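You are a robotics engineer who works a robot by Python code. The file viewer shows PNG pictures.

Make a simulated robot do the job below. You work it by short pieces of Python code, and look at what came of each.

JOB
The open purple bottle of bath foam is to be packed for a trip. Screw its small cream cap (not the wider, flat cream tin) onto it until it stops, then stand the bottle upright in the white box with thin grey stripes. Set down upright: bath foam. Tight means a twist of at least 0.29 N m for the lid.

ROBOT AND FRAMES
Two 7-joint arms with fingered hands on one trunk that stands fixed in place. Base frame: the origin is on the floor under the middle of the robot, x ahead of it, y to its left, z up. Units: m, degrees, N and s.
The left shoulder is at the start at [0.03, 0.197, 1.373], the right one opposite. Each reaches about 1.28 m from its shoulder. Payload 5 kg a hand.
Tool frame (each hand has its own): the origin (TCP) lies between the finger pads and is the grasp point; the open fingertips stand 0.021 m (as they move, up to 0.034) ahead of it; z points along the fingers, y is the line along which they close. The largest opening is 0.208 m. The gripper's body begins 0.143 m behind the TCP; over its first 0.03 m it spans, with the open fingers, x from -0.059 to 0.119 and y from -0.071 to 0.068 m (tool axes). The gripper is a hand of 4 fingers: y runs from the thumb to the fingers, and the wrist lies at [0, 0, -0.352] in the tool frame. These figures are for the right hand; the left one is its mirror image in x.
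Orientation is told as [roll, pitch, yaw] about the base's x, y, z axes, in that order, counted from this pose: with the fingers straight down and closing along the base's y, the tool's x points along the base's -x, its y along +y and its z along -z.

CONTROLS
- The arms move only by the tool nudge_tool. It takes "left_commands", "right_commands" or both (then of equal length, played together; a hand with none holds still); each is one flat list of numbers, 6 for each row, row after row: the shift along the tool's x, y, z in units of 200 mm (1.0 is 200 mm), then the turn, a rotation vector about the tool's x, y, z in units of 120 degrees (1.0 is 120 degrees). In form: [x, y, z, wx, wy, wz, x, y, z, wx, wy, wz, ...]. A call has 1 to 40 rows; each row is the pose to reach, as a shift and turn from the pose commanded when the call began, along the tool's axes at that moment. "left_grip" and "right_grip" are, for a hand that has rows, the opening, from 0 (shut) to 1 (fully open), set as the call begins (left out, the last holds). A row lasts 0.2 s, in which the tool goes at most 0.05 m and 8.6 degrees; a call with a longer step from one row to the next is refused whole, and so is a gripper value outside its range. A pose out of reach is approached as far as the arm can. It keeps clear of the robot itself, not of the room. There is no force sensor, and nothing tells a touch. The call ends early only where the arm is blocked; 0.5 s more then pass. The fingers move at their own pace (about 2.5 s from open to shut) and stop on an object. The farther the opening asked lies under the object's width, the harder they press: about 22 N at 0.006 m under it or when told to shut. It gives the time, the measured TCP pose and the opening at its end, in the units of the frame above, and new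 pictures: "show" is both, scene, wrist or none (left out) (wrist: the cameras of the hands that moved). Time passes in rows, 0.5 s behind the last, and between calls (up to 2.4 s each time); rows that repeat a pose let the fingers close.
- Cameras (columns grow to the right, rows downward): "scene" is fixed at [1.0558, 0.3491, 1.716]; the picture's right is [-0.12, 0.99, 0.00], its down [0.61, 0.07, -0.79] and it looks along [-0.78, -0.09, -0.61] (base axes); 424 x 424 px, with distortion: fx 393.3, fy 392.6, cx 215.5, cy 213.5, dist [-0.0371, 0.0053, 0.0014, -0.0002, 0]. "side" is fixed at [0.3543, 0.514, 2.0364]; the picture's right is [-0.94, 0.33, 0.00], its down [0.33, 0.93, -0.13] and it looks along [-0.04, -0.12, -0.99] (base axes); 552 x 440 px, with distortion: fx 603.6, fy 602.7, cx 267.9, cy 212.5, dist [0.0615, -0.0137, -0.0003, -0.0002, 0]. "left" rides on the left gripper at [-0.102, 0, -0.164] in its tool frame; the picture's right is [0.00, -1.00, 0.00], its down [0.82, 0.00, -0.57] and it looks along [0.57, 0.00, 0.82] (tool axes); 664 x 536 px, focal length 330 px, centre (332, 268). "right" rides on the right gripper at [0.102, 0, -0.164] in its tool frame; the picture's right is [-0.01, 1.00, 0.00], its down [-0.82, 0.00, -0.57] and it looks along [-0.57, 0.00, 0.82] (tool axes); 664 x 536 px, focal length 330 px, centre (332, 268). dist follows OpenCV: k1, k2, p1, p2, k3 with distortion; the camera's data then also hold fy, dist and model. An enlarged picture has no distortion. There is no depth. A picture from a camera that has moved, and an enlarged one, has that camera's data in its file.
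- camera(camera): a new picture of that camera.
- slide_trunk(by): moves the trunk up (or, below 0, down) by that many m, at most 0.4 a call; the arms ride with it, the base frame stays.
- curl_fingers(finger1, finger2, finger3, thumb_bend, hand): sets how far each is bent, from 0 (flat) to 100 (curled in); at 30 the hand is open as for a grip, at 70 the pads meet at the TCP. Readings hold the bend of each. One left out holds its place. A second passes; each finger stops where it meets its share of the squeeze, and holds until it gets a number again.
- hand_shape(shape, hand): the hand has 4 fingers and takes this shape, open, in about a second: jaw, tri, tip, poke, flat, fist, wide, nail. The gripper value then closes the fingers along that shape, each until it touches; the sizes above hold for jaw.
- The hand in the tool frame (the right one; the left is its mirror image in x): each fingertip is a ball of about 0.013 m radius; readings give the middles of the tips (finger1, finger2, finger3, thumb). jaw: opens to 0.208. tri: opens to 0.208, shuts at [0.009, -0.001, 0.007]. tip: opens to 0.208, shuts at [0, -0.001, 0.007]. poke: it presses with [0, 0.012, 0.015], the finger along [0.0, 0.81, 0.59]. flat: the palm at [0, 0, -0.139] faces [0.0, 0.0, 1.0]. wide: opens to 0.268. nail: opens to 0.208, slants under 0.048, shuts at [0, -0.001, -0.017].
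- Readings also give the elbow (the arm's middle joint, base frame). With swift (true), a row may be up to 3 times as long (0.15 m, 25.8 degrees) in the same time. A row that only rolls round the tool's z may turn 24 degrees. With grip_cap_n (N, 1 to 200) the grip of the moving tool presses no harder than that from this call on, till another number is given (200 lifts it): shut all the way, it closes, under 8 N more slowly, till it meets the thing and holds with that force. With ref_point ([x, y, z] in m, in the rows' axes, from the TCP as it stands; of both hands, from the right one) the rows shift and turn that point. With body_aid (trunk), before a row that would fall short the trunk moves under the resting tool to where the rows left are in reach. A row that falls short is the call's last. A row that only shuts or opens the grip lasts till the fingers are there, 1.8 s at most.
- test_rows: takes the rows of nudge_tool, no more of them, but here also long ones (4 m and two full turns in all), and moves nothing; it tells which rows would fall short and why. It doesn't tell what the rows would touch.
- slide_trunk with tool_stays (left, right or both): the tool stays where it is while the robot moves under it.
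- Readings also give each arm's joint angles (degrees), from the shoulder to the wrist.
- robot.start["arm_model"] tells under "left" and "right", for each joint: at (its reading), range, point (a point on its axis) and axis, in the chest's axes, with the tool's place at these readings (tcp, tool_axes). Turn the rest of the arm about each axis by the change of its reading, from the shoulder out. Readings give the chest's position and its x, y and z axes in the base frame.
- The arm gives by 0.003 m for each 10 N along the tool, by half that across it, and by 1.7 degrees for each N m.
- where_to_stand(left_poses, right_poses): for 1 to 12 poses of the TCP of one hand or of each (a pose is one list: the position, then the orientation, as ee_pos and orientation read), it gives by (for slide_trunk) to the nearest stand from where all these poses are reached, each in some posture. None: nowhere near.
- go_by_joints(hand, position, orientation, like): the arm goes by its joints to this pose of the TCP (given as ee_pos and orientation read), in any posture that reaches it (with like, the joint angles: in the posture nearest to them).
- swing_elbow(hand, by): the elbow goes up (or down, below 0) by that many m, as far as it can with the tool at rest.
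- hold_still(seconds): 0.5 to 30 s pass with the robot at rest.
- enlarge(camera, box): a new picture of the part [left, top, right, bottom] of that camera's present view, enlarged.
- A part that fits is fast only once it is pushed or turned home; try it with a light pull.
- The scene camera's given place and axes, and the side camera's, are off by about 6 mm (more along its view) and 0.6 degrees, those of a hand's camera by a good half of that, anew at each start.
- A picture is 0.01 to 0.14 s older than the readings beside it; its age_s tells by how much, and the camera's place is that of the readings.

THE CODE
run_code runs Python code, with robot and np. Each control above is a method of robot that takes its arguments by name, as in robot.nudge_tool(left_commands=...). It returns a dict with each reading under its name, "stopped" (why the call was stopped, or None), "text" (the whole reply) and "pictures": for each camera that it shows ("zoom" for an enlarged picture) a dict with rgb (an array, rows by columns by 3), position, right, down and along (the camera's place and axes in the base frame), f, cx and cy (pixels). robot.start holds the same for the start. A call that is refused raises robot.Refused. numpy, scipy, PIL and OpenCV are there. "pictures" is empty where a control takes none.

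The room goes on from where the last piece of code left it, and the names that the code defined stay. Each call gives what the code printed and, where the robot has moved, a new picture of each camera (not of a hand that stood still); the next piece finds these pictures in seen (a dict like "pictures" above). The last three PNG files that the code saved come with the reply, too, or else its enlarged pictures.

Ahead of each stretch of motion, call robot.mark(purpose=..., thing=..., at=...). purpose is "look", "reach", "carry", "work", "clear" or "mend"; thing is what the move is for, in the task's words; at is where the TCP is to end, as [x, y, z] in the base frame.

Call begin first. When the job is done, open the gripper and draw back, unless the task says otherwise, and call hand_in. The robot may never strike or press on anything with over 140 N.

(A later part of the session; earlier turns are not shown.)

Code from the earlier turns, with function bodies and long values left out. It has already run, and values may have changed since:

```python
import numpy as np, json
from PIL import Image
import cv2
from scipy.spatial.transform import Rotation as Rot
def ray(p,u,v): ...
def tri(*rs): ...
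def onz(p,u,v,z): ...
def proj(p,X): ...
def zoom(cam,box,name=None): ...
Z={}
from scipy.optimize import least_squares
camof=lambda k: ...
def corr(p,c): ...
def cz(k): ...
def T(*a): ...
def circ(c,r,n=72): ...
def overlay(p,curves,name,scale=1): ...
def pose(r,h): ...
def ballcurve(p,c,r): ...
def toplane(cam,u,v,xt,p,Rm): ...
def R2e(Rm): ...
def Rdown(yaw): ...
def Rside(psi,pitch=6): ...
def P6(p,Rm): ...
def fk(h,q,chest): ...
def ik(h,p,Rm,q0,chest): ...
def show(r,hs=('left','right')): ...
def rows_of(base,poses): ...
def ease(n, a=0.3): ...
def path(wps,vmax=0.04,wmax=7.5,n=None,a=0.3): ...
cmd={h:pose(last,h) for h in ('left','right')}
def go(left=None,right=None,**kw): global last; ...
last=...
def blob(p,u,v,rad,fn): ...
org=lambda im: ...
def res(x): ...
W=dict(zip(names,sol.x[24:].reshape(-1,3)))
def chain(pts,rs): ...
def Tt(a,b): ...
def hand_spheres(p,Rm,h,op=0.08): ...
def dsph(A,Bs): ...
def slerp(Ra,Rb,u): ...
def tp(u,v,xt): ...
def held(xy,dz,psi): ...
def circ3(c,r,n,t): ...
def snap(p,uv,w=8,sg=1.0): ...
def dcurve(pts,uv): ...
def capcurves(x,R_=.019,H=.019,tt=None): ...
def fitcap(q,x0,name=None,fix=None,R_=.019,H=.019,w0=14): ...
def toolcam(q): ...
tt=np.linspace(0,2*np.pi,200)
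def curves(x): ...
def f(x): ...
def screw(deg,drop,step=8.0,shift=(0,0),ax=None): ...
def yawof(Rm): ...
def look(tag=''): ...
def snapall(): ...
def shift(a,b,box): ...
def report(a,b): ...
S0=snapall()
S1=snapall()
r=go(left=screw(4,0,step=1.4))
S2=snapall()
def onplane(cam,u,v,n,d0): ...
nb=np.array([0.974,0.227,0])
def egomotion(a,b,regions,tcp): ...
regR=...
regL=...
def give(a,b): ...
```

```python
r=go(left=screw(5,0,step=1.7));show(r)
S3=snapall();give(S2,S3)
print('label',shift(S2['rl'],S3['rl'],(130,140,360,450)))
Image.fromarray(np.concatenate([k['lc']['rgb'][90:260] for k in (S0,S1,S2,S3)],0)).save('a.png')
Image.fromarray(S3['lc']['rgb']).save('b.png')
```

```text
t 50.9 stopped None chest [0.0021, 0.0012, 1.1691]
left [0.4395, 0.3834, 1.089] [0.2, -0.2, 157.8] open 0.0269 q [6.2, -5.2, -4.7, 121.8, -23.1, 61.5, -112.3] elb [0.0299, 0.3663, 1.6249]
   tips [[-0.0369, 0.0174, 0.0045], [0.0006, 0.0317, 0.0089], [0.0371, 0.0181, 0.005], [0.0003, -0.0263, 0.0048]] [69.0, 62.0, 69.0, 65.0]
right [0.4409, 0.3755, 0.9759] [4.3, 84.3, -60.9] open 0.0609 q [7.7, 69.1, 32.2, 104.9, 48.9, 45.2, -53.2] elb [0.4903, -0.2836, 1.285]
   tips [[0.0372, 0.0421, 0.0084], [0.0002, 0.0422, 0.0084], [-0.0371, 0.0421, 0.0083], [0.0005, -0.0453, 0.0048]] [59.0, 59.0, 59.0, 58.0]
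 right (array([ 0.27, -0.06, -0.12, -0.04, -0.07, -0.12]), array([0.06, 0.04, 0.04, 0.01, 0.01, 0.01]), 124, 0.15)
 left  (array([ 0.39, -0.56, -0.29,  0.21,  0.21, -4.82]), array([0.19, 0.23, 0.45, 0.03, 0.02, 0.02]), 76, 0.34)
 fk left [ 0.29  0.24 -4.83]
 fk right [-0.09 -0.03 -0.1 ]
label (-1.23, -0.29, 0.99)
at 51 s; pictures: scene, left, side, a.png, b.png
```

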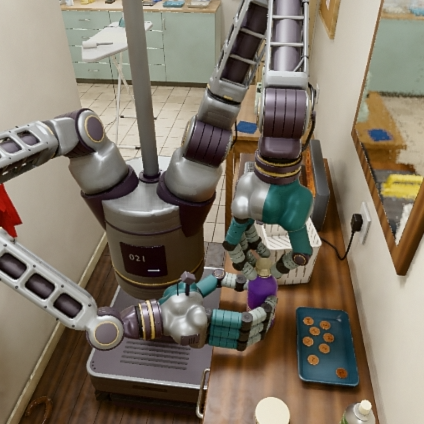

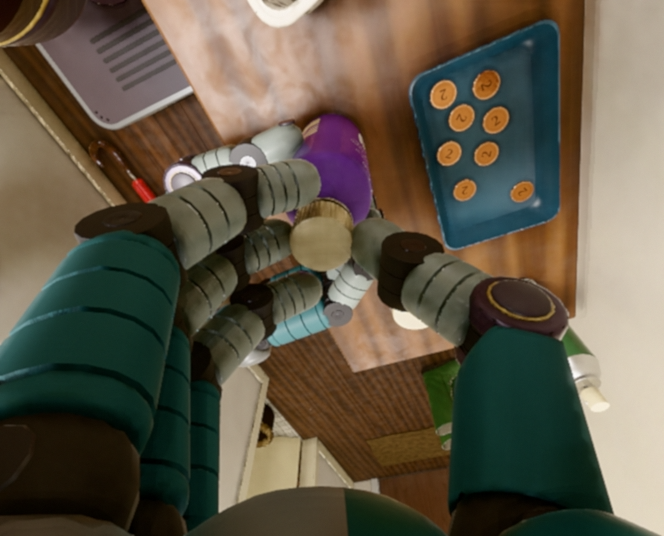

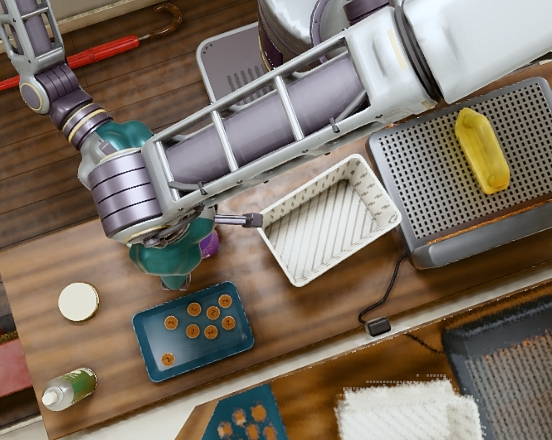

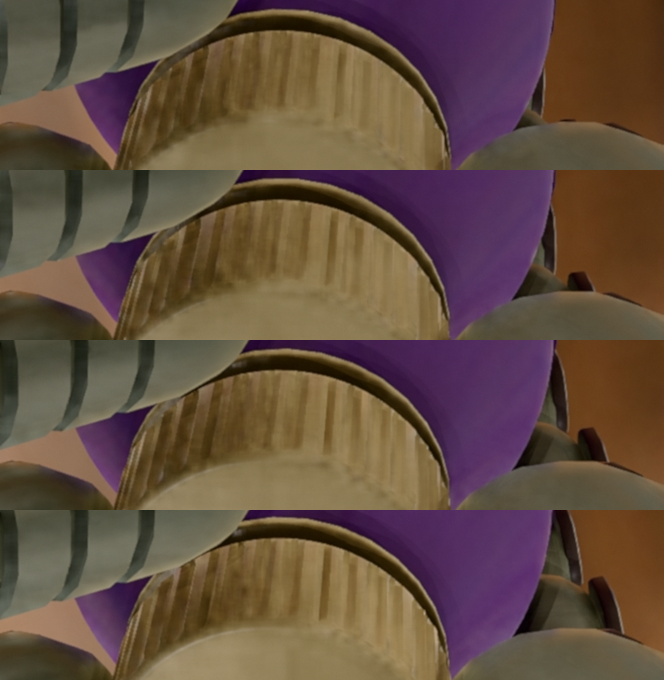

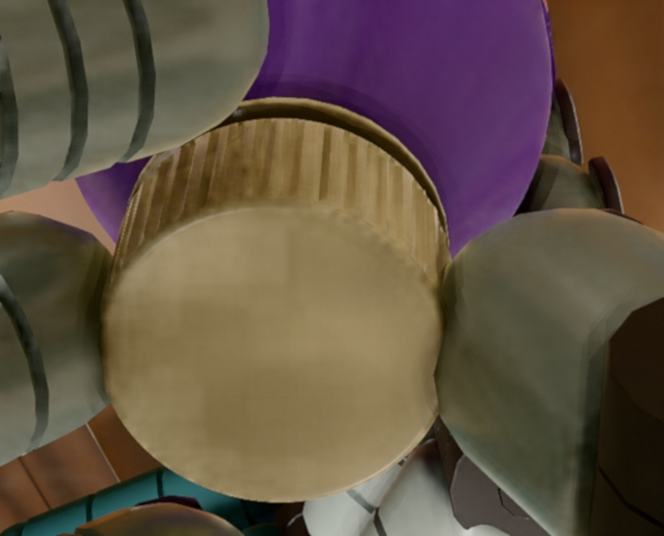

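```python
r=go(left=screw(7,0,step=1.8));show(r)
S4=snapall();give(S3,S4)
print('label',shift(S3['rl'],S4['rl'],(130,140,360,450)))
Image.fromarray(np.concatenate([k['lc']['rgb'][90:260] for k in (S1,S2,S3,S4)],0)).save('a.png')
Image.fromarray(S4['lc']['rgb']).save('b.png')
Z['r_h']=zoom('right',[246,0,406,129],'c.png')
```

```text
t 52.1 stopped None chest [0.0021, 0.0013, 1.1691]
left [0.4392, 0.3845, 1.0893] [0.1, 0.1, 150.7] open 0.0263 q [5.9, -5.3, -5.1, 121.8, -23.0, 61.3, -119.5] elb [0.0271, 0.3647, 1.6233]
   tips [[-0.0367, 0.0163, 0.0048], [0.0006, 0.0317, 0.0089], [0.0368, 0.0174, 0.0044], [0.0003, -0.0263, 0.0048]] [70.0, 62.0, 69.0, 65.0]
right [0.441, 0.3753, 0.9762] [3.9, 84.4, -61.5] open 0.0609 q [7.8, 69.1, 32.3, 105.0, 49.0, 45.0, -53.4] elb [0.4903, -0.2836, 1.285]
   tips [[0.0372, 0.0421, 0.0084], [0.0002, 0.0422, 0.0084], [-0.0368, 0.0419, 0.0075], [0.0001, -0.0464, 0.0056]] [59.0, 59.0, 59.0, 58.0]
 right (array([ 0.63,  0.04, -0.28, -0.06,  0.06, -0.17]), array([0.14, 0.08, 0.07, 0.01, 0.01, 0.02]), 88, 0.43)
 left  (array([ 1.45,  0.46, -1.36, -0.17, -0.12, -7.11]), array([0.24, 0.26, 0.47, 0.04, 0.03, 0.04]), 55, 0.42)
 fk left [-0.08 -0.25 -7.03]
 fk right [ 0.04 -0.11 -0.15]
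label (-3.03, -1.44, 0.99)
at 52 s; pictures: scene, left, side, a.png, b.png, c.png
```

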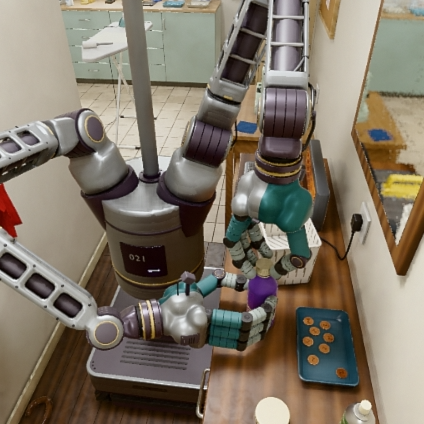

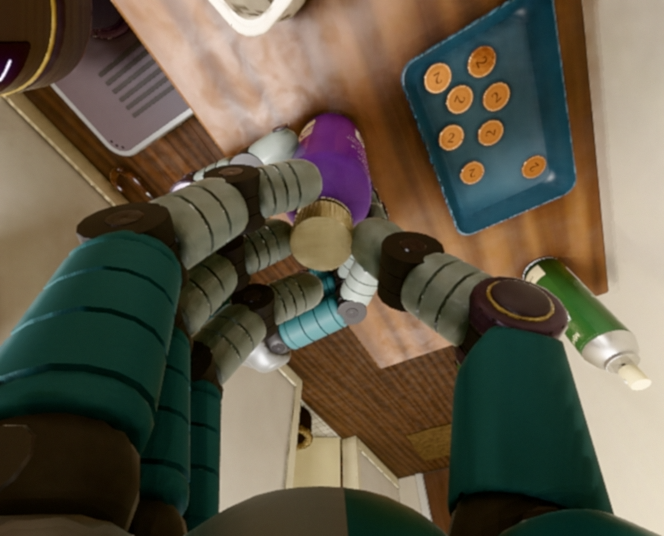

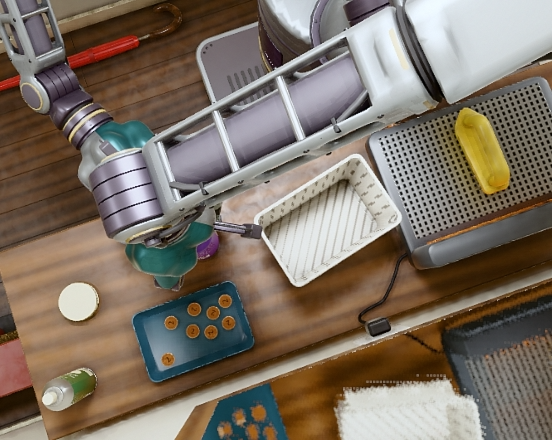

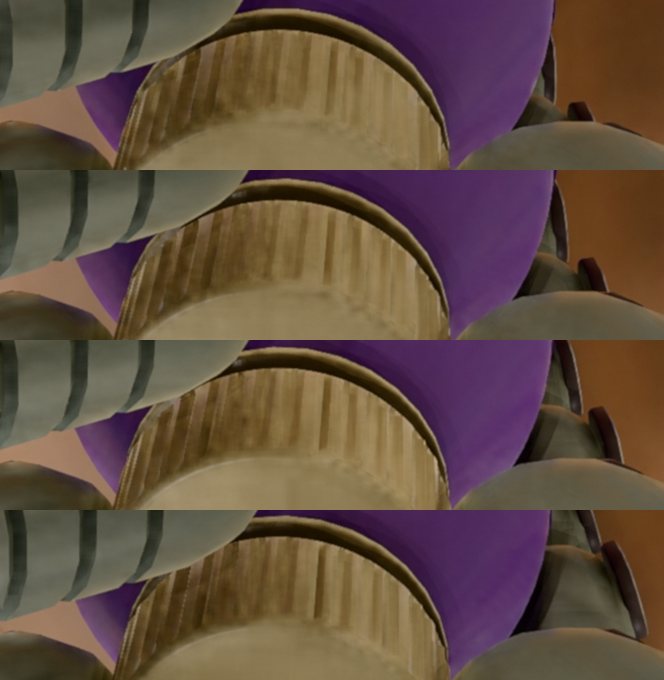

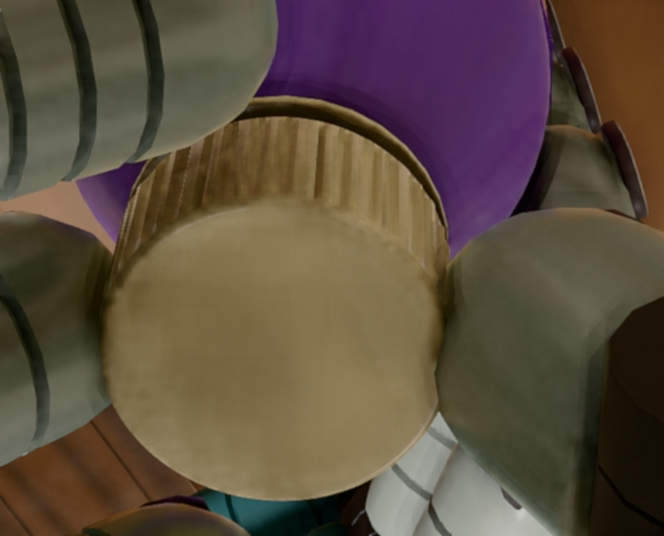

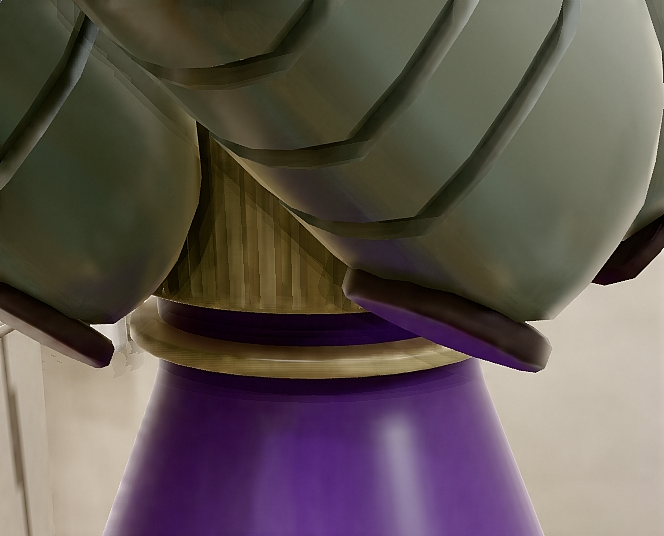

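```python
r=go(left=screw(8,0,step=2.0));show(r)
S5=snapall();give(S4,S5)
print('label',shift(S4['rl'],S5['rl'],(130,140,360,450)))
Image.fromarray(np.concatenate([k['lc']['rgb'][90:260] for k in (S2,S3,S4,S5)],0)).save('a.png')
Image.fromarray(S5['lc']['rgb']).save('b.png')
Z['r_h5']=zoom('right',[246,0,406,129],'c.png')
```

```text
t 53.3 stopped None chest [0.0021, 0.0012, 1.1691]
left [0.4391, 0.3842, 1.0893] [-0.1, -0.2, 143.0] open 0.0261 q [5.3, -5.2, -5.4, 121.8, -23.3, 61.5, -126.9] elb [0.03, 0.3641, 1.6205]
   tips [[-0.0367, 0.0163, 0.0048], [0.0006, 0.0317, 0.0089], [0.0368, 0.0174, 0.0044], [0.0003, -0.0263, 0.0048]] [70.0, 62.0, 69.0, 65.0]
right [0.4409, 0.3754, 0.9762] [3.5, 84.2, -62.0] open 0.0607 q [7.9, 69.0, 32.4, 105.2, 49.2, 44.7, -53.5] elb [0.4865, -0.2809, 1.288]
   tips [[0.0372, 0.0421, 0.0084], [0.0002, 0.0422, 0.0084], [-0.0368, 0.0419, 0.0075], [0.0001, -0.0464, 0.0056]] [59.0, 59.0, 59.0, 58.0]
 right (array([-0.23,  0.34,  0.06, -0.06, -0.02, -0.16]), array([0.09, 0.06, 0.06, 0.01, 0.01, 0.02]), 106, 0.4)
 left  (array([-1.81, -3.4 ,  7.29,  0.44,  0.18, -7.42]), array([0.16, 0.17, 0.4 , 0.04, 0.03, 0.05]), 42, 0.76)
 fk left [ 0.26  0.21 -7.86]
 fk right [-0.08 -0.01 -0.24]
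label (-3.3, -1.1, 0.99)
at 53 s; pictures: scene, left, side, a.png, b.png, c.png
```

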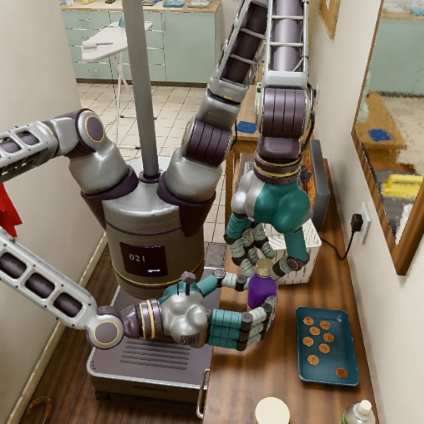

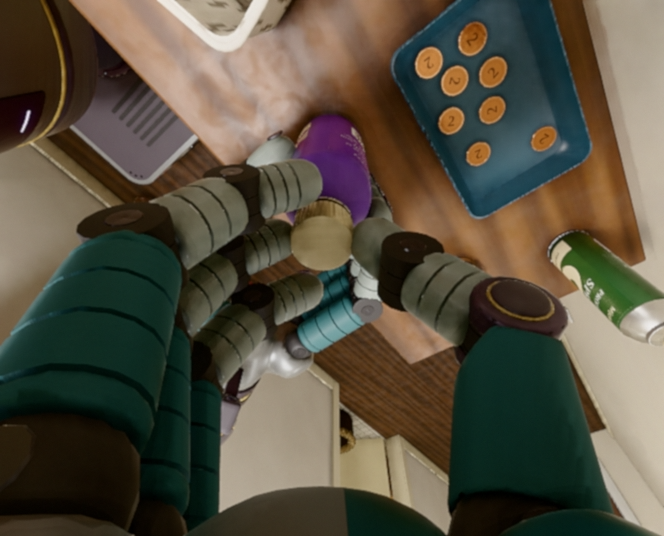

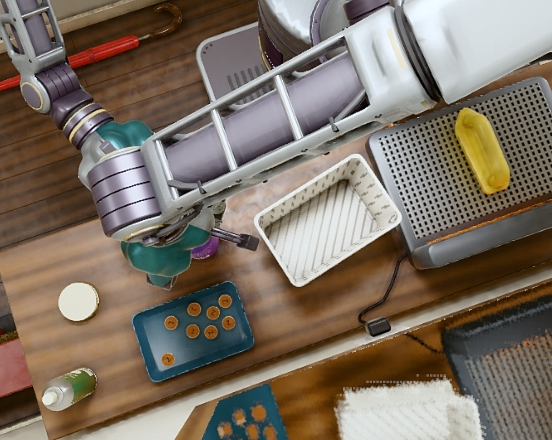

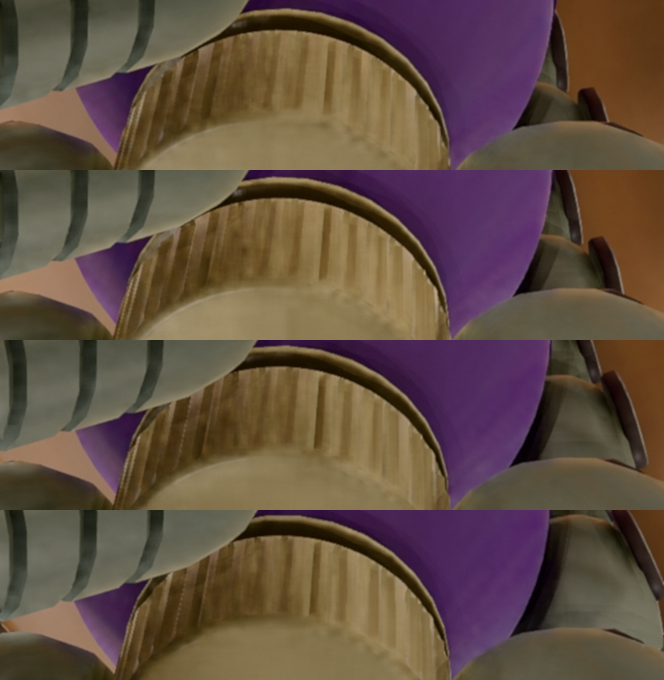

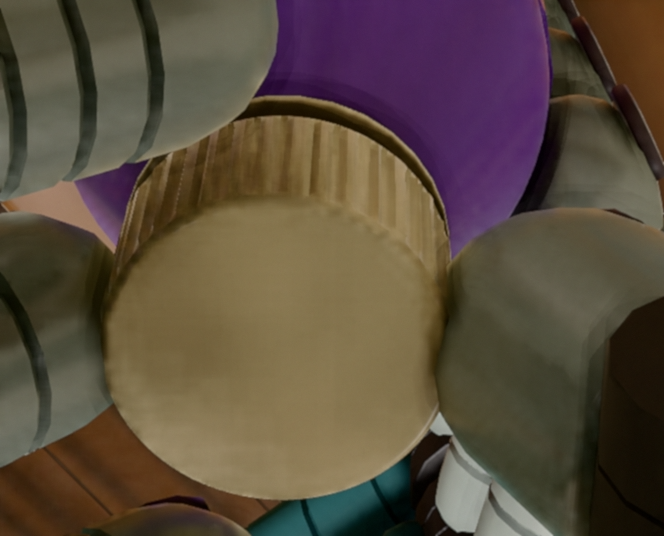

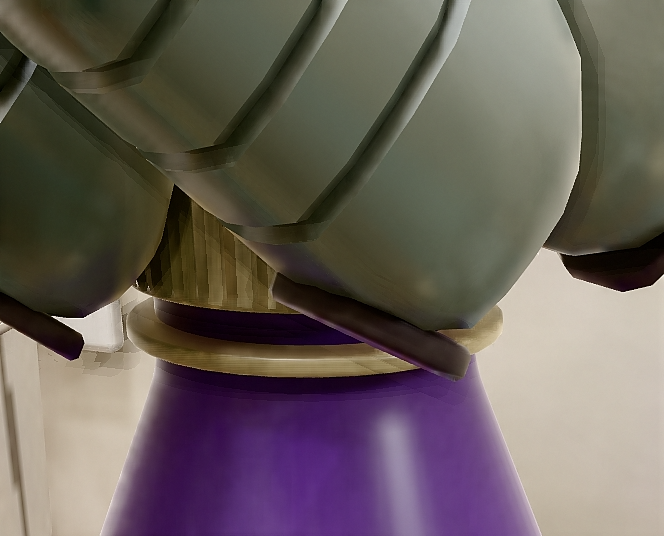

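```python
r=go(left=screw(8,0,step=2.0));show(r)
S6=snapall();give(S5,S6)
print('label',shift(S5['rl'],S6['rl'],(130,140,360,450)),'cmd yaw',S6['cmd'])
Image.fromarray(np.concatenate([k['lc']['rgb'][90:260] for k in (S3,S4,S5,S6)],0)).save('a.png')
Image.fromarray(S6['lc']['rgb']).save('b.png')
Z['r_h6']=zoom('right',[246,0,406,129],'c.png')
```

```text
t 54.5 stopped None chest [0.0022, 0.0014, 1.1691]
left [0.4393, 0.3846, 1.0891] [0.2, 0.2, 135.1] open 0.0261 q [5.0, -5.2, -6.0, 121.7, -22.9, 61.4, -135.3] elb [0.0308, 0.3648, 1.6221]
   tips [[-0.0367, 0.0163, 0.0048], [0.0006, 0.0317, 0.0089], [0.0368, 0.0174, 0.0044], [0.0003, -0.0263, 0.0048]] [70.0, 62.0, 69.0, 65.0]
right [0.4409, 0.3758, 0.9761] [3.1, 84.2, -62.4] open 0.0607 q [7.9, 69.0, 32.4, 105.3, 49.3, 44.5, -53.5] elb [0.489, -0.2833, 1.2872]
   tips [[0.0372, 0.0421, 0.0084], [0.0002, 0.0422, 0.0084], [-0.0368, 0.0419, 0.0075], [0.0001, -0.0464, 0.0056]] [59.0, 59.0, 59.0, 58.0]
 right (array([ 0.45, -0.01, -0.3 , -0.06,  0.02, -0.09]), array([0.15, 0.09, 0.07, 0.01, 0.01, 0.02]), 86, 0.35)
 left  (array([-3.22, -6.4 ,  2.27,  1.09, -0.45, -7.81]), array([0.15, 0.16, 0.43, 0.05, 0.04, 0.05]), 44, 0.85)
 fk left [-0.35 -0.09 -7.89]
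 fk right [-0.14  0.06 -0.11]
label (-0.97, -1.43, 0.99) cmd yaw 134.00000000000003
at 54 s; pictures: scene, left, side, a.png, b.png, c.png
```

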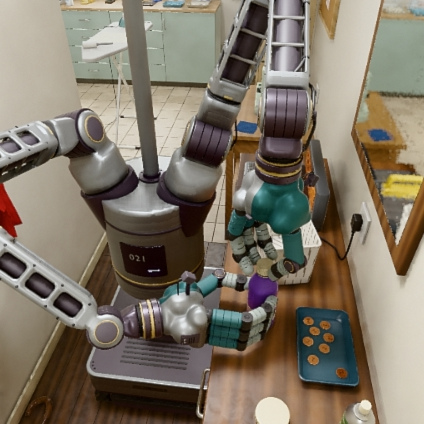

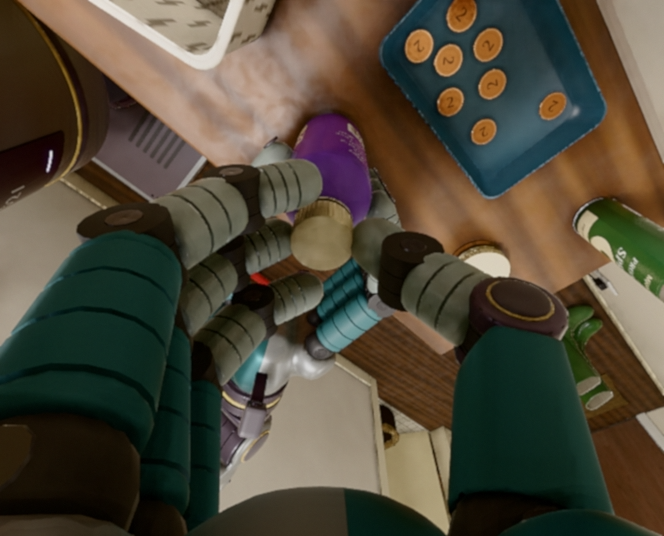

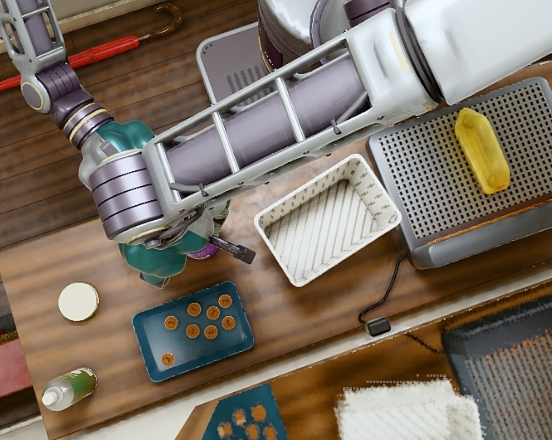

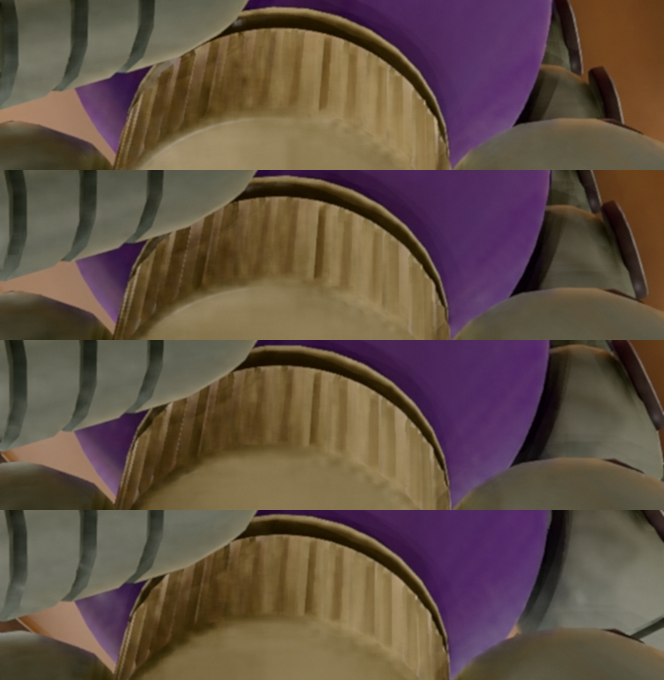

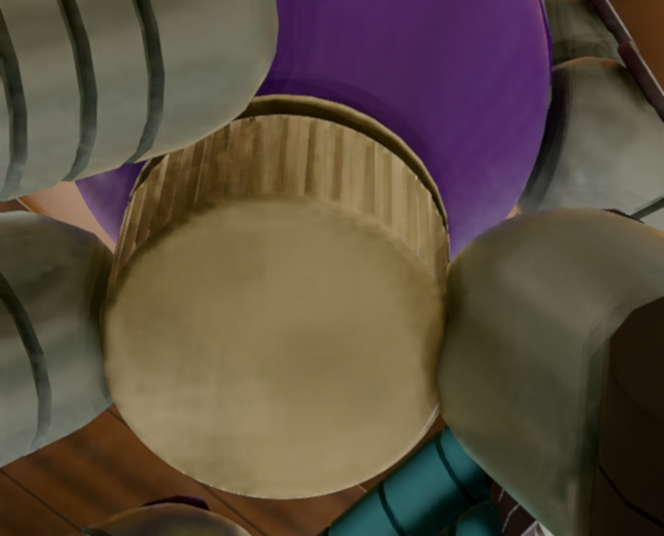

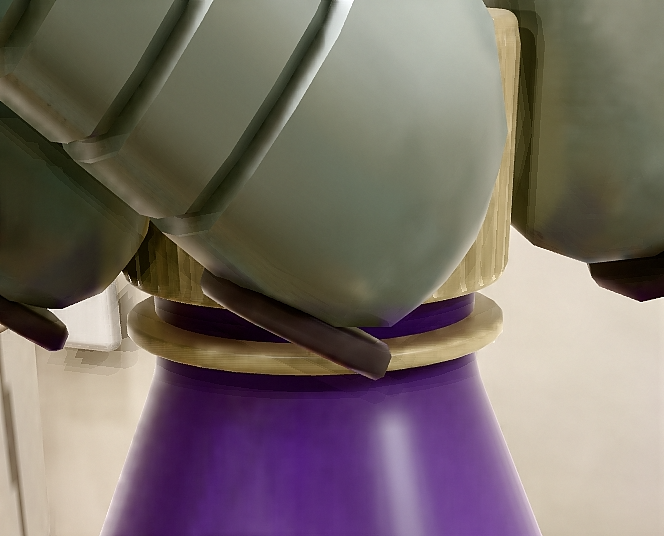

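```python
r=go(left=screw(12,0.0001,step=2.4));show(r)
S7=snapall();give(S6,S7)
print('label',shift(S6['rl'],S7['rl'],(130,140,360,450)),'cmd yaw',S7['cmd'])
Image.fromarray(np.concatenate([k['lc']['rgb'][90:260] for k in (S4,S5,S6,S7)],0)).save('a.png')
Image.fromarray(S7['lc']['rgb']).save('b.png')
Z['r_h7']=zoom('right',[246,0,406,129],'c.png')
```

```text
t 55.7 stopped None chest [0.002, 0.0013, 1.1691]
left [0.4409, 0.3826, 1.0896] [0.2, 0.0, 122.9] open 0.0252 q [4.3, -5.2, -6.4, 121.8, -23.1, 61.4, -147.0] elb [0.028, 0.3651, 1.6214]
   tips [[-0.0367, 0.0163, 0.0048], [0.0006, 0.0317, 0.0089], [0.0369, 0.0163, 0.0048], [0.0003, -0.0257, 0.0053]] [70.0, 63.0, 70.0, 65.0]
right [0.4393, 0.3766, 0.9752] [3.3, 84.0, -62.2] open 0.0606 q [7.7, 68.9, 32.4, 105.3, 49.2, 44.4, -53.3] elb [0.4876, -0.2781, 1.289]
   tips [[0.0372, 0.0421, 0.0084], [0.0002, 0.0422, 0.0084], [-0.0368, 0.0419, 0.0075], [0.0001, -0.0464, 0.0056]] [59.0, 59.0, 59.0, 58.0]
 right (array([-0.33,  0.28,  0.14, -0.08, -0.11,  0.17]), array([0.09, 0.06, 0.05, 0.02, 0.01, 0.02]), 114, 0.36)
 left  (array([-2.26, -9.49,  3.48,  8.16, -1.03, -8.05]), array([1.67, 2.66, 3.52, 1.3 , 0.56, 0.84]), 10, 4.47)
 fk left [  0.18  -0.03 -12.11]
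 fk right [-0.18 -0.1   0.14]
label (-0.59, -4.0, 0.96) cmd yaw 122.00000000000004
at 56 s; pictures: scene, left, side, a.png, b.png, c.png
```

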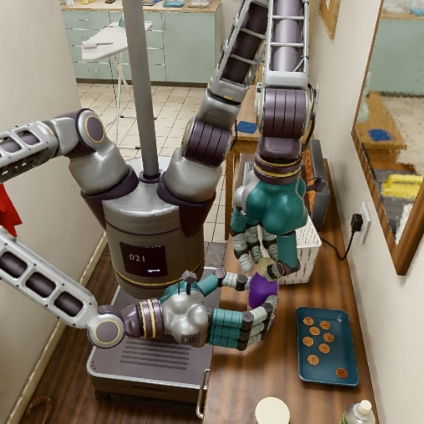

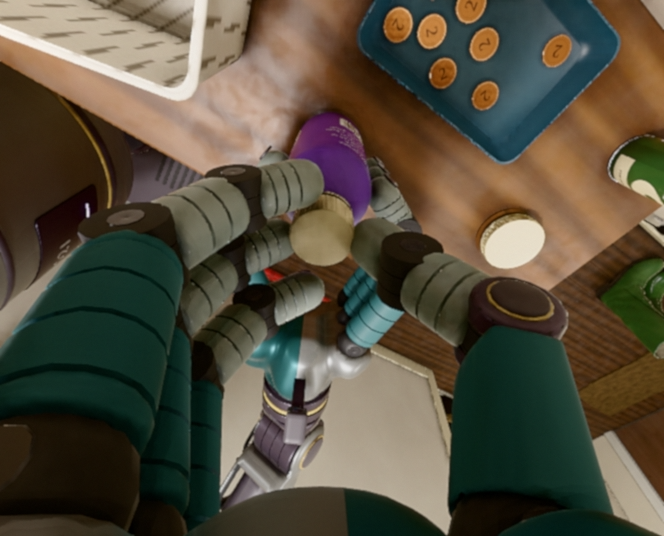

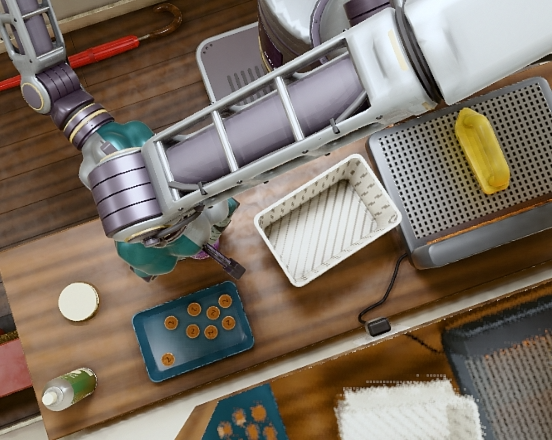

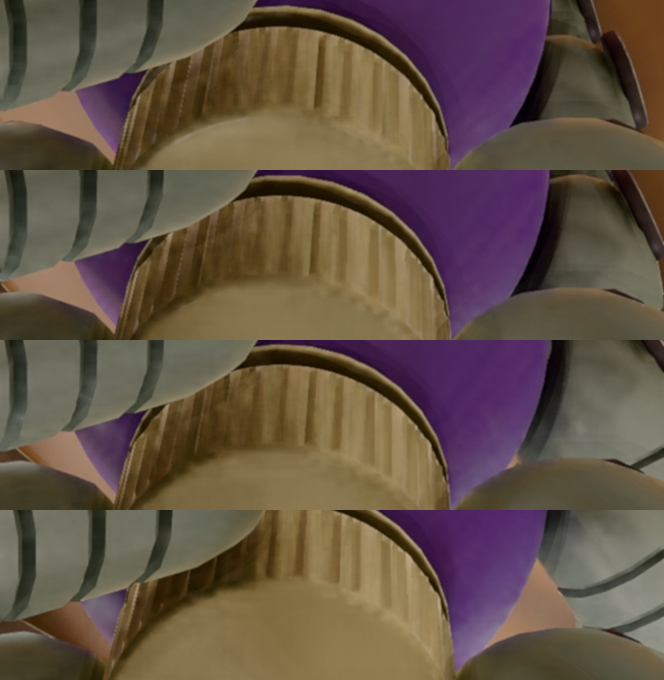

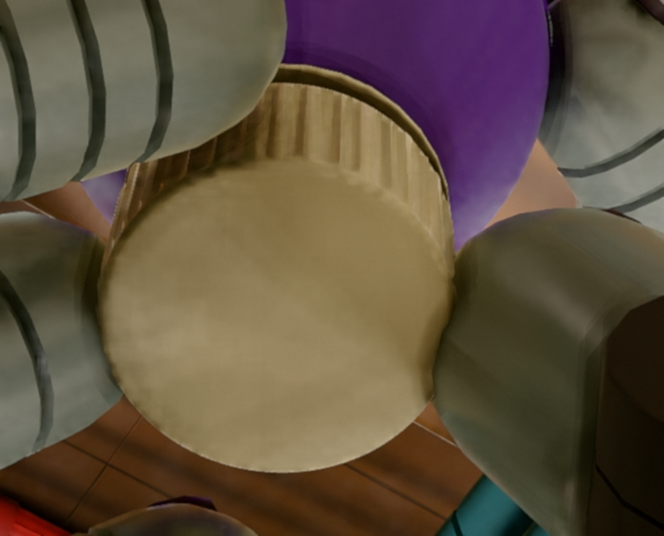

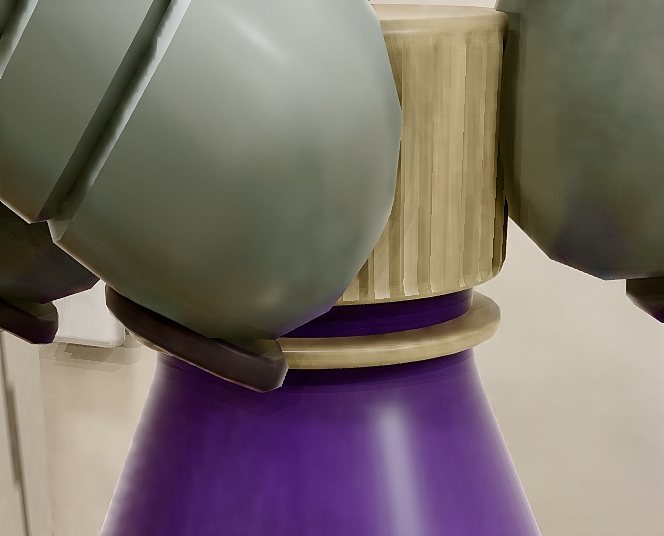

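```python
robot.mark(purpose='reach',thing='cap of the bath foam bottle',at=[0.440,0.385,1.085])
p0,R0=cmd['left'];dv=R0@np.array([0.0,-0.002,0.0048])
pl=[(p0,R0)]*2+[(p0+dv*u,R0) for u in (0.3,0.75,1.0)]
r=go(left=pl,left_grip=0.048/0.208);show(r);print(cmd['left'][0])
S8=snapall();print(' right',egomotion(S7['r'],S8['r'],regR,np.array(last['right_ee_pos'])))
x,e=fitcap(S8['lc'],[0.000,0.003,-0.001,-0.03,0.03],'a.png',w0=12);print(x,np.degrees(x[3:]),e)
Z['r_h8']=zoom('right',[246,0,406,129],'c.png')
```

```text
t 58.0 stopped None chest [0.0021, 0.0013, 1.1691]
left [0.441, 0.3847, 1.0852] [0.1, -0.1, 122.2] open 0.0492 q [4.4, -4.8, -6.6, 122.1, -23.5, 60.7, -147.6] elb [0.0303, 0.3654, 1.6185]
   tips [[-0.0367, 0.0364, 0.0089], [-0.0005, 0.0374, 0.0097], [0.0374, 0.0359, 0.0085], [0.0005, -0.0397, 0.0051]] [61.0, 61.0, 61.0, 60.0]
right [0.44, 0.3773, 0.9763] [0.6, 84.0, -64.2] open 0.0608 q [7.3, 69.0, 32.0, 104.6, 48.6, 45.5, -52.5] elb [0.4912, -0.2766, 1.2899]
   tips [[0.0372, 0.0421, 0.0084], [0.0002, 0.0422, 0.0084], [-0.0368, 0.0419, 0.0075], [0.0001, -0.0464, 0.0056]] [59.0, 59.0, 59.0, 58.0]
[0.4407 0.3853 1.0849]
 right (array([ 0.52, -0.94,  0.38, -0.12,  0.22,  0.59]), array([0.15, 0.11, 0.09, 0.02, 0.01, 0.02]), 58, 0.52)
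[-0.0007  0.0054 -0.0021 -0.0254  0.0448] [-1.4568  2.5671] 1.1364993168253146
at 58 s; pictures: scene, left, side, a.png, c.png
```

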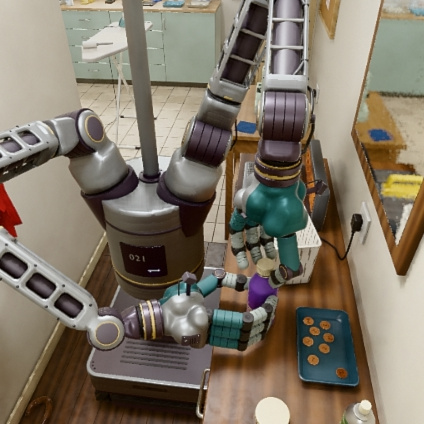

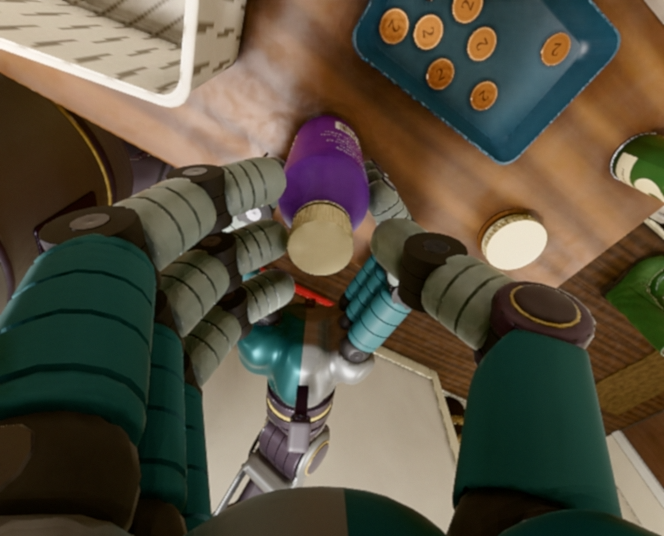

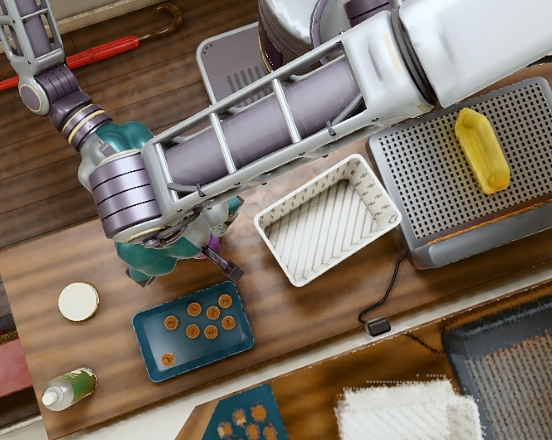

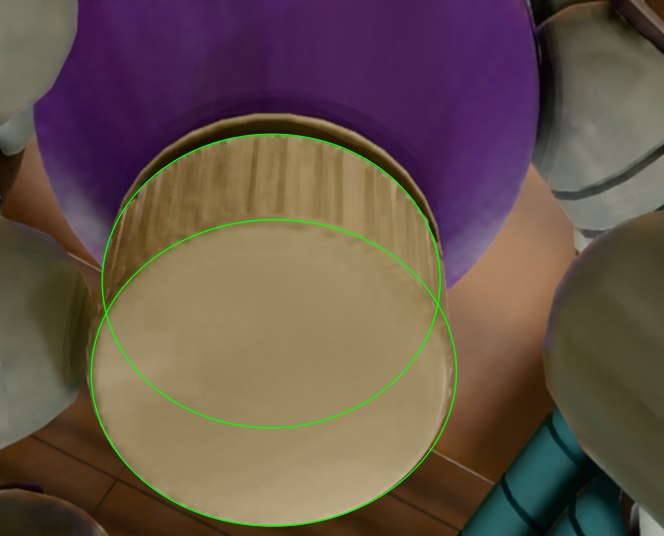

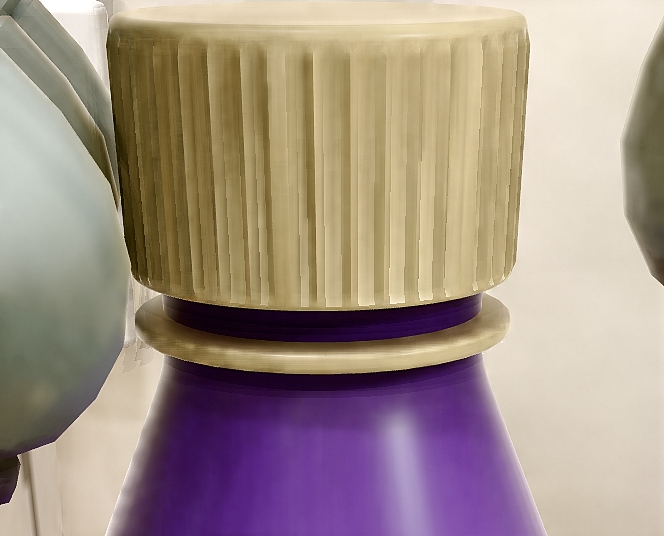

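```python
r=go(left=[cmd['left']]*3,left_grip=0.018/0.208);show(r,['left'])
Z['r_h9']=zoom('right',[226,0,426,161],'c.png')
g1,Rg1=cmd['right']
ok=r['left_fingertips'][1][1]>0.028 and r['left_fingertips'][3][1]<-0.023
if ok:
    endp=g1-Rg1[:,2]*0.16+[0,0,0.01]
    robot.mark(purpose='clear',thing='purple bottle of bath foam',at=[float(a) for a in endp])
    pr=[cmd['right']]*2+path([cmd['right'],(endp,Rg1)],vmax=0.03,a=0.35)
    r=go(right=pr,right_grip=0.115/0.208);show(r)
    Z['l_h']=zoom('left',[272,180,392,277],'a.png')
```

```text
t 59.6 stopped None chest [0.0021, 0.0014, 1.1691]
left [0.4408, 0.3844, 1.0849] [0.3, 0.0, 122.2] open 0.0297 q [4.4, -4.7, -6.7, 122.0, -23.3, 60.9, -147.8] elb [0.0316, 0.3669, 1.621]
   tips [[-0.0378, 0.0164, 0.0055], [-0.0003, 0.0337, 0.0088], [0.037, 0.0176, 0.0048], [0.0002, -0.0258, 0.0041]] [69.0, 62.0, 69.0, 65.0]
t 63.3 stopped None chest [0.0022, 0.0009, 1.1688]
left [0.4408, 0.3841, 1.0855] [0.0, -0.1, 122.2] open 0.0268 q [4.4, -4.8, -6.7, 122.0, -23.4, 60.8, -147.7] elb [0.0323, 0.3678, 1.6232]
   tips [[-0.0371, 0.0166, 0.0055], [0.0003, 0.0339, 0.0091], [0.0368, 0.0164, 0.0049], [-0.0001, -0.0245, 0.0042]] [70.0, 62.0, 70.0, 65.0]
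right [0.5077, 0.2325, 1.0002] [0.8, 84.1, -64.0] open 0.115 q [15.1, 60.1, 26.9, 102.2, 41.7, 60.5, -47.3] elb [0.4536, -0.357, 1.3332]
   tips [[0.0363, 0.0698, 0.0087], [-0.0003, 0.0698, 0.0093], [-0.037, 0.0703, 0.0097], [-0.0003, -0.0721, 0.0051]] [48.0, 48.0, 48.0, 48.0]
at 63 s; pictures: scene, right, left, side, c.png, a.png
```

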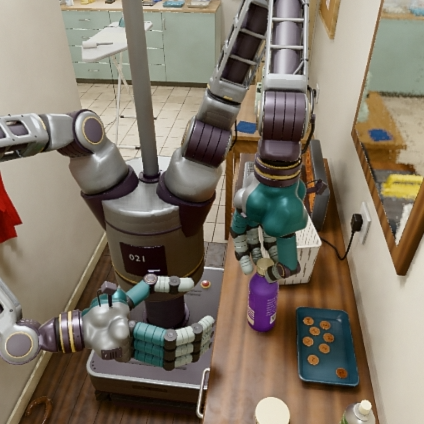

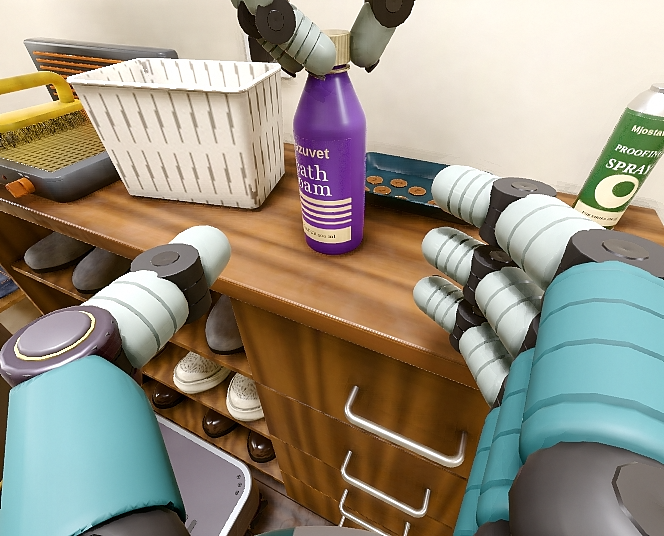

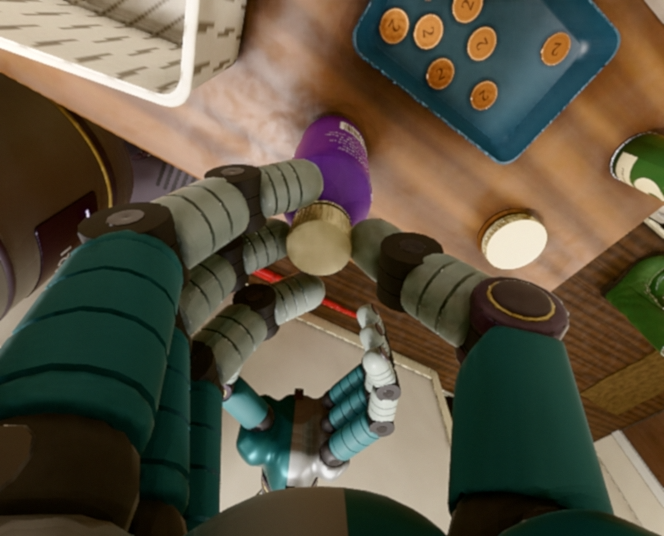

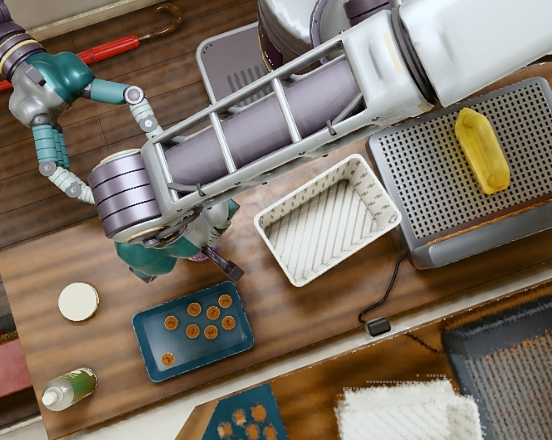

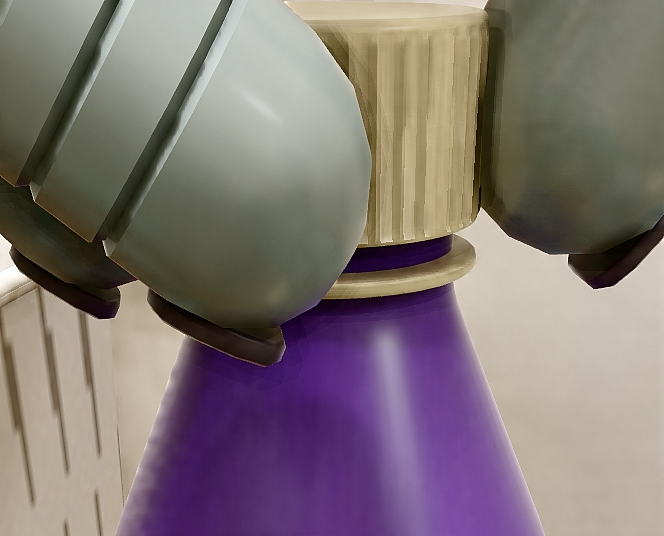

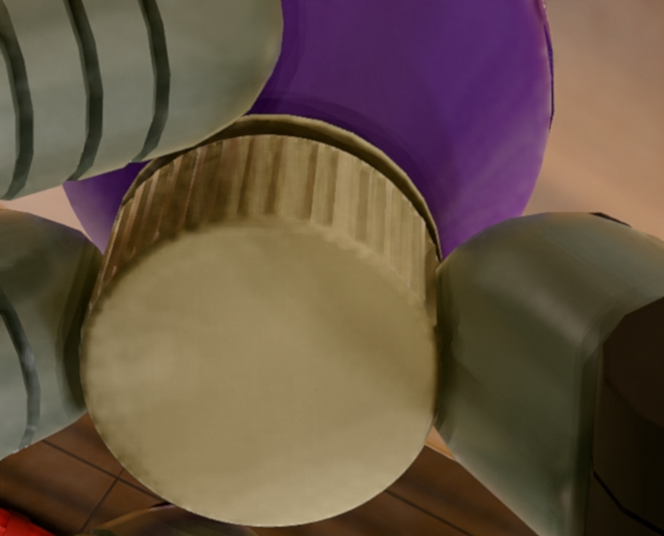

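```python
BX=np.array([0.226,0.439])
p0,R0=cmd['left'];off=np.array([0.0,0.004,0.0])
def at(xy,z,yaw):
    R_=Rdown(yaw);return np.array([xy[0],xy[1],z])-R_@off,R_
c0=(p0+R0@off)[:2];print(c0)
wps=[cmd['left'],at(c0,1.115,123),at(c0+[-0.008,0.002],1.20,132),at((0.385,0.398),1.262,144),at((0.30,0.42),1.270,160),at(BX,1.262,172)]
pl=path(wps,vmax=0.026,wmax=5,a=0.25);print(len(pl))
for p_,R_ in pl: print((p_+R_@off).round(3),round(p_[2]-0.1995,3),end=' | ')
down=[at(BX,z,172) for z in (1.2,1.15,1.087)]
t=robot.test_rows(left_commands=rows_of(cmd['left'],pl+down));print(t['text'])
if 'every row' in t['text']:
    robot.mark(purpose='carry',thing='purple bottle of bath foam',at=[float(a) for a in down[-1][0]])
    r=go(left=pl);show(r)
    Z['l_h']=zoom('left',[272,180,392,277],'a.png')
    Z['r_b']=robot.camera(camera='right')['pictures']['right']
    Z['s_b']=zoom('scene',[215,140,365,290],'b.png')
```

```text
[0.4373 0.3832]
20
[0.437 0.383 1.089] 0.89 | [0.437 0.383 1.098] 0.898 | [0.437 0.383 1.111] 0.912 | [0.437 0.383 1.129] 0.93 | [0.436 0.384 1.152] 0.952 | [0.433 0.384 1.175] 0.975 | [0.43  0.385 1.197] 0.997 | [0.423 0.387 1.218] 1.019 | [0.411 0.391 1.241] 1.041 | [0.394 0.395 1.258] 1.058 | [0.378 0.4   1.264] 1.064 | [0.357 0.405 1.267] 1.067 | [0.334 0.411 1.269] 1.069 | [0.311 0.417 1.27 ] 1.07 | [0.289 0.423 1.27 ] 1.07 | [0.268 0.428 1.268] 1.069 | [0.251 0.433 1.266] 1.067 | [0.238 0.436 1.264] 1.065 | [0.23  0.438 1.263] 1.063 | [0.226 0.439 1.262] 1.062 | every row is in reach
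left fingertips at the last pose, as now bent (base frame): [[0.187, 0.432, 1.082], [0.222, 0.409, 1.078], [0.261, 0.421, 1.082], [0.23, 0.467, 1.083]]
t 67.5 stopped None chest [0.0009, 0.0012, 1.1709]
left [0.2275, 0.442, 1.2625] [0.1, 0.2, 171.8] open 0.0259 q [14.3, -33.8, -3.5, 118.9, -20.9, 88.4, -116.2] elb [-0.194, 0.2887, 1.5869]
   tips [[-0.0369, 0.0149, 0.0056], [0.0005, 0.0333, 0.0097], [0.0368, 0.0152, 0.0053], [-0.0002, -0.0268, 0.0048]] [70.0, 62.0, 70.0, 65.0]
right [0.5079, 0.2323, 1.0005] [0.7, 84.1, -64.2] open 0.115 q [15.1, 60.4, 26.9, 101.8, 41.6, 60.7, -47.1] elb [0.4549, -0.3566, 1.3308]
   tips [[0.0363, 0.0698, 0.0087], [-0.0003, 0.0698, 0.0093], [-0.037, 0.0703, 0.0097], [-0.0003, -0.0721, 0.0051]] [48.0, 48.0, 48.0, 48.0]
at 68 s; pictures: scene, left, side, a.png, b.png
```

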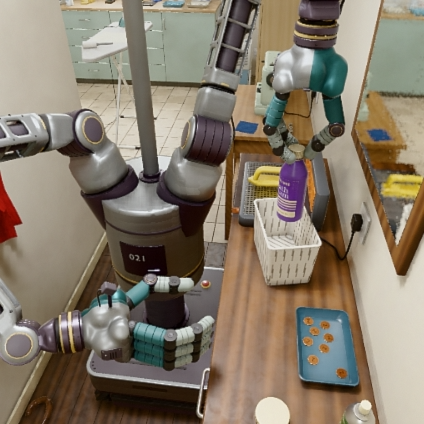

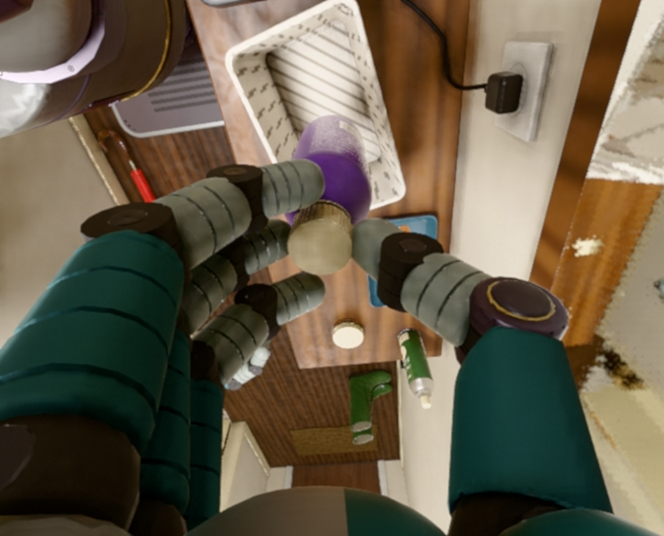

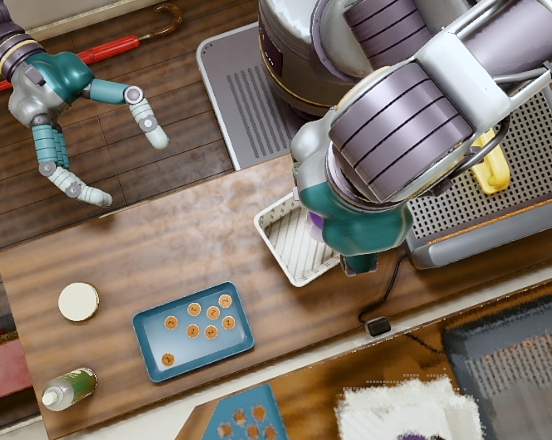

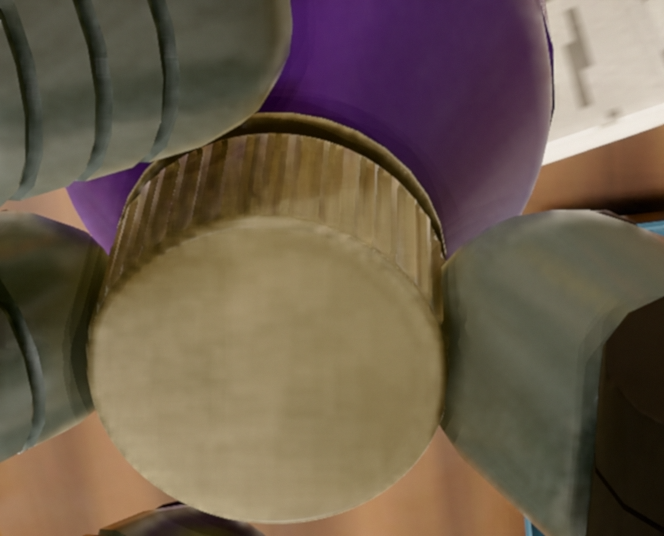

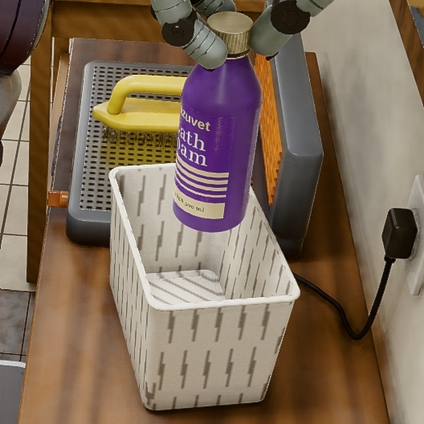

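```python
Z['s_b2']=zoom('scene',[255,140,340,225]);Z['l_b']=zoom('left',[215,0,435,220]);Z['r_b2']=zoom('right',[90,0,330,215])
p,Rm=pose(last,'left');top=p+Rm@np.array([0,0.0035,0.0])
def botcurves(top,tx,ty):
    n=np.array([tx,ty,-1.]);n/=np.linalg.norm(n)
    return [circ3(top+n*d,rr,n,tt) for d,rr in ((-0.002,.019),(0.066,.034),(0.196,.034))],top+n*0.2
cv,bb=botcurves(top,0,0.025);print(top,bb)
rimq=np.array([W[k] for k in('bxA','bxB','bxC','bxD','bxA')])
overlay(cz('s_b2'),cv,'a.png',2);overlay(cz('l_b'),cv+[rimq,circ([bb[0],bb[1],0.889],.034),circ([bb[0],bb[1],1.034],.034)],'b.png',1.5);overlay(cz('r_b2'),cv+[rimq],'c.png')
```

```text
[0.227  0.4385 1.2625] [0.227  0.4435 1.0626]
at 68 s; pictures: a.png, b.png, c.png
```

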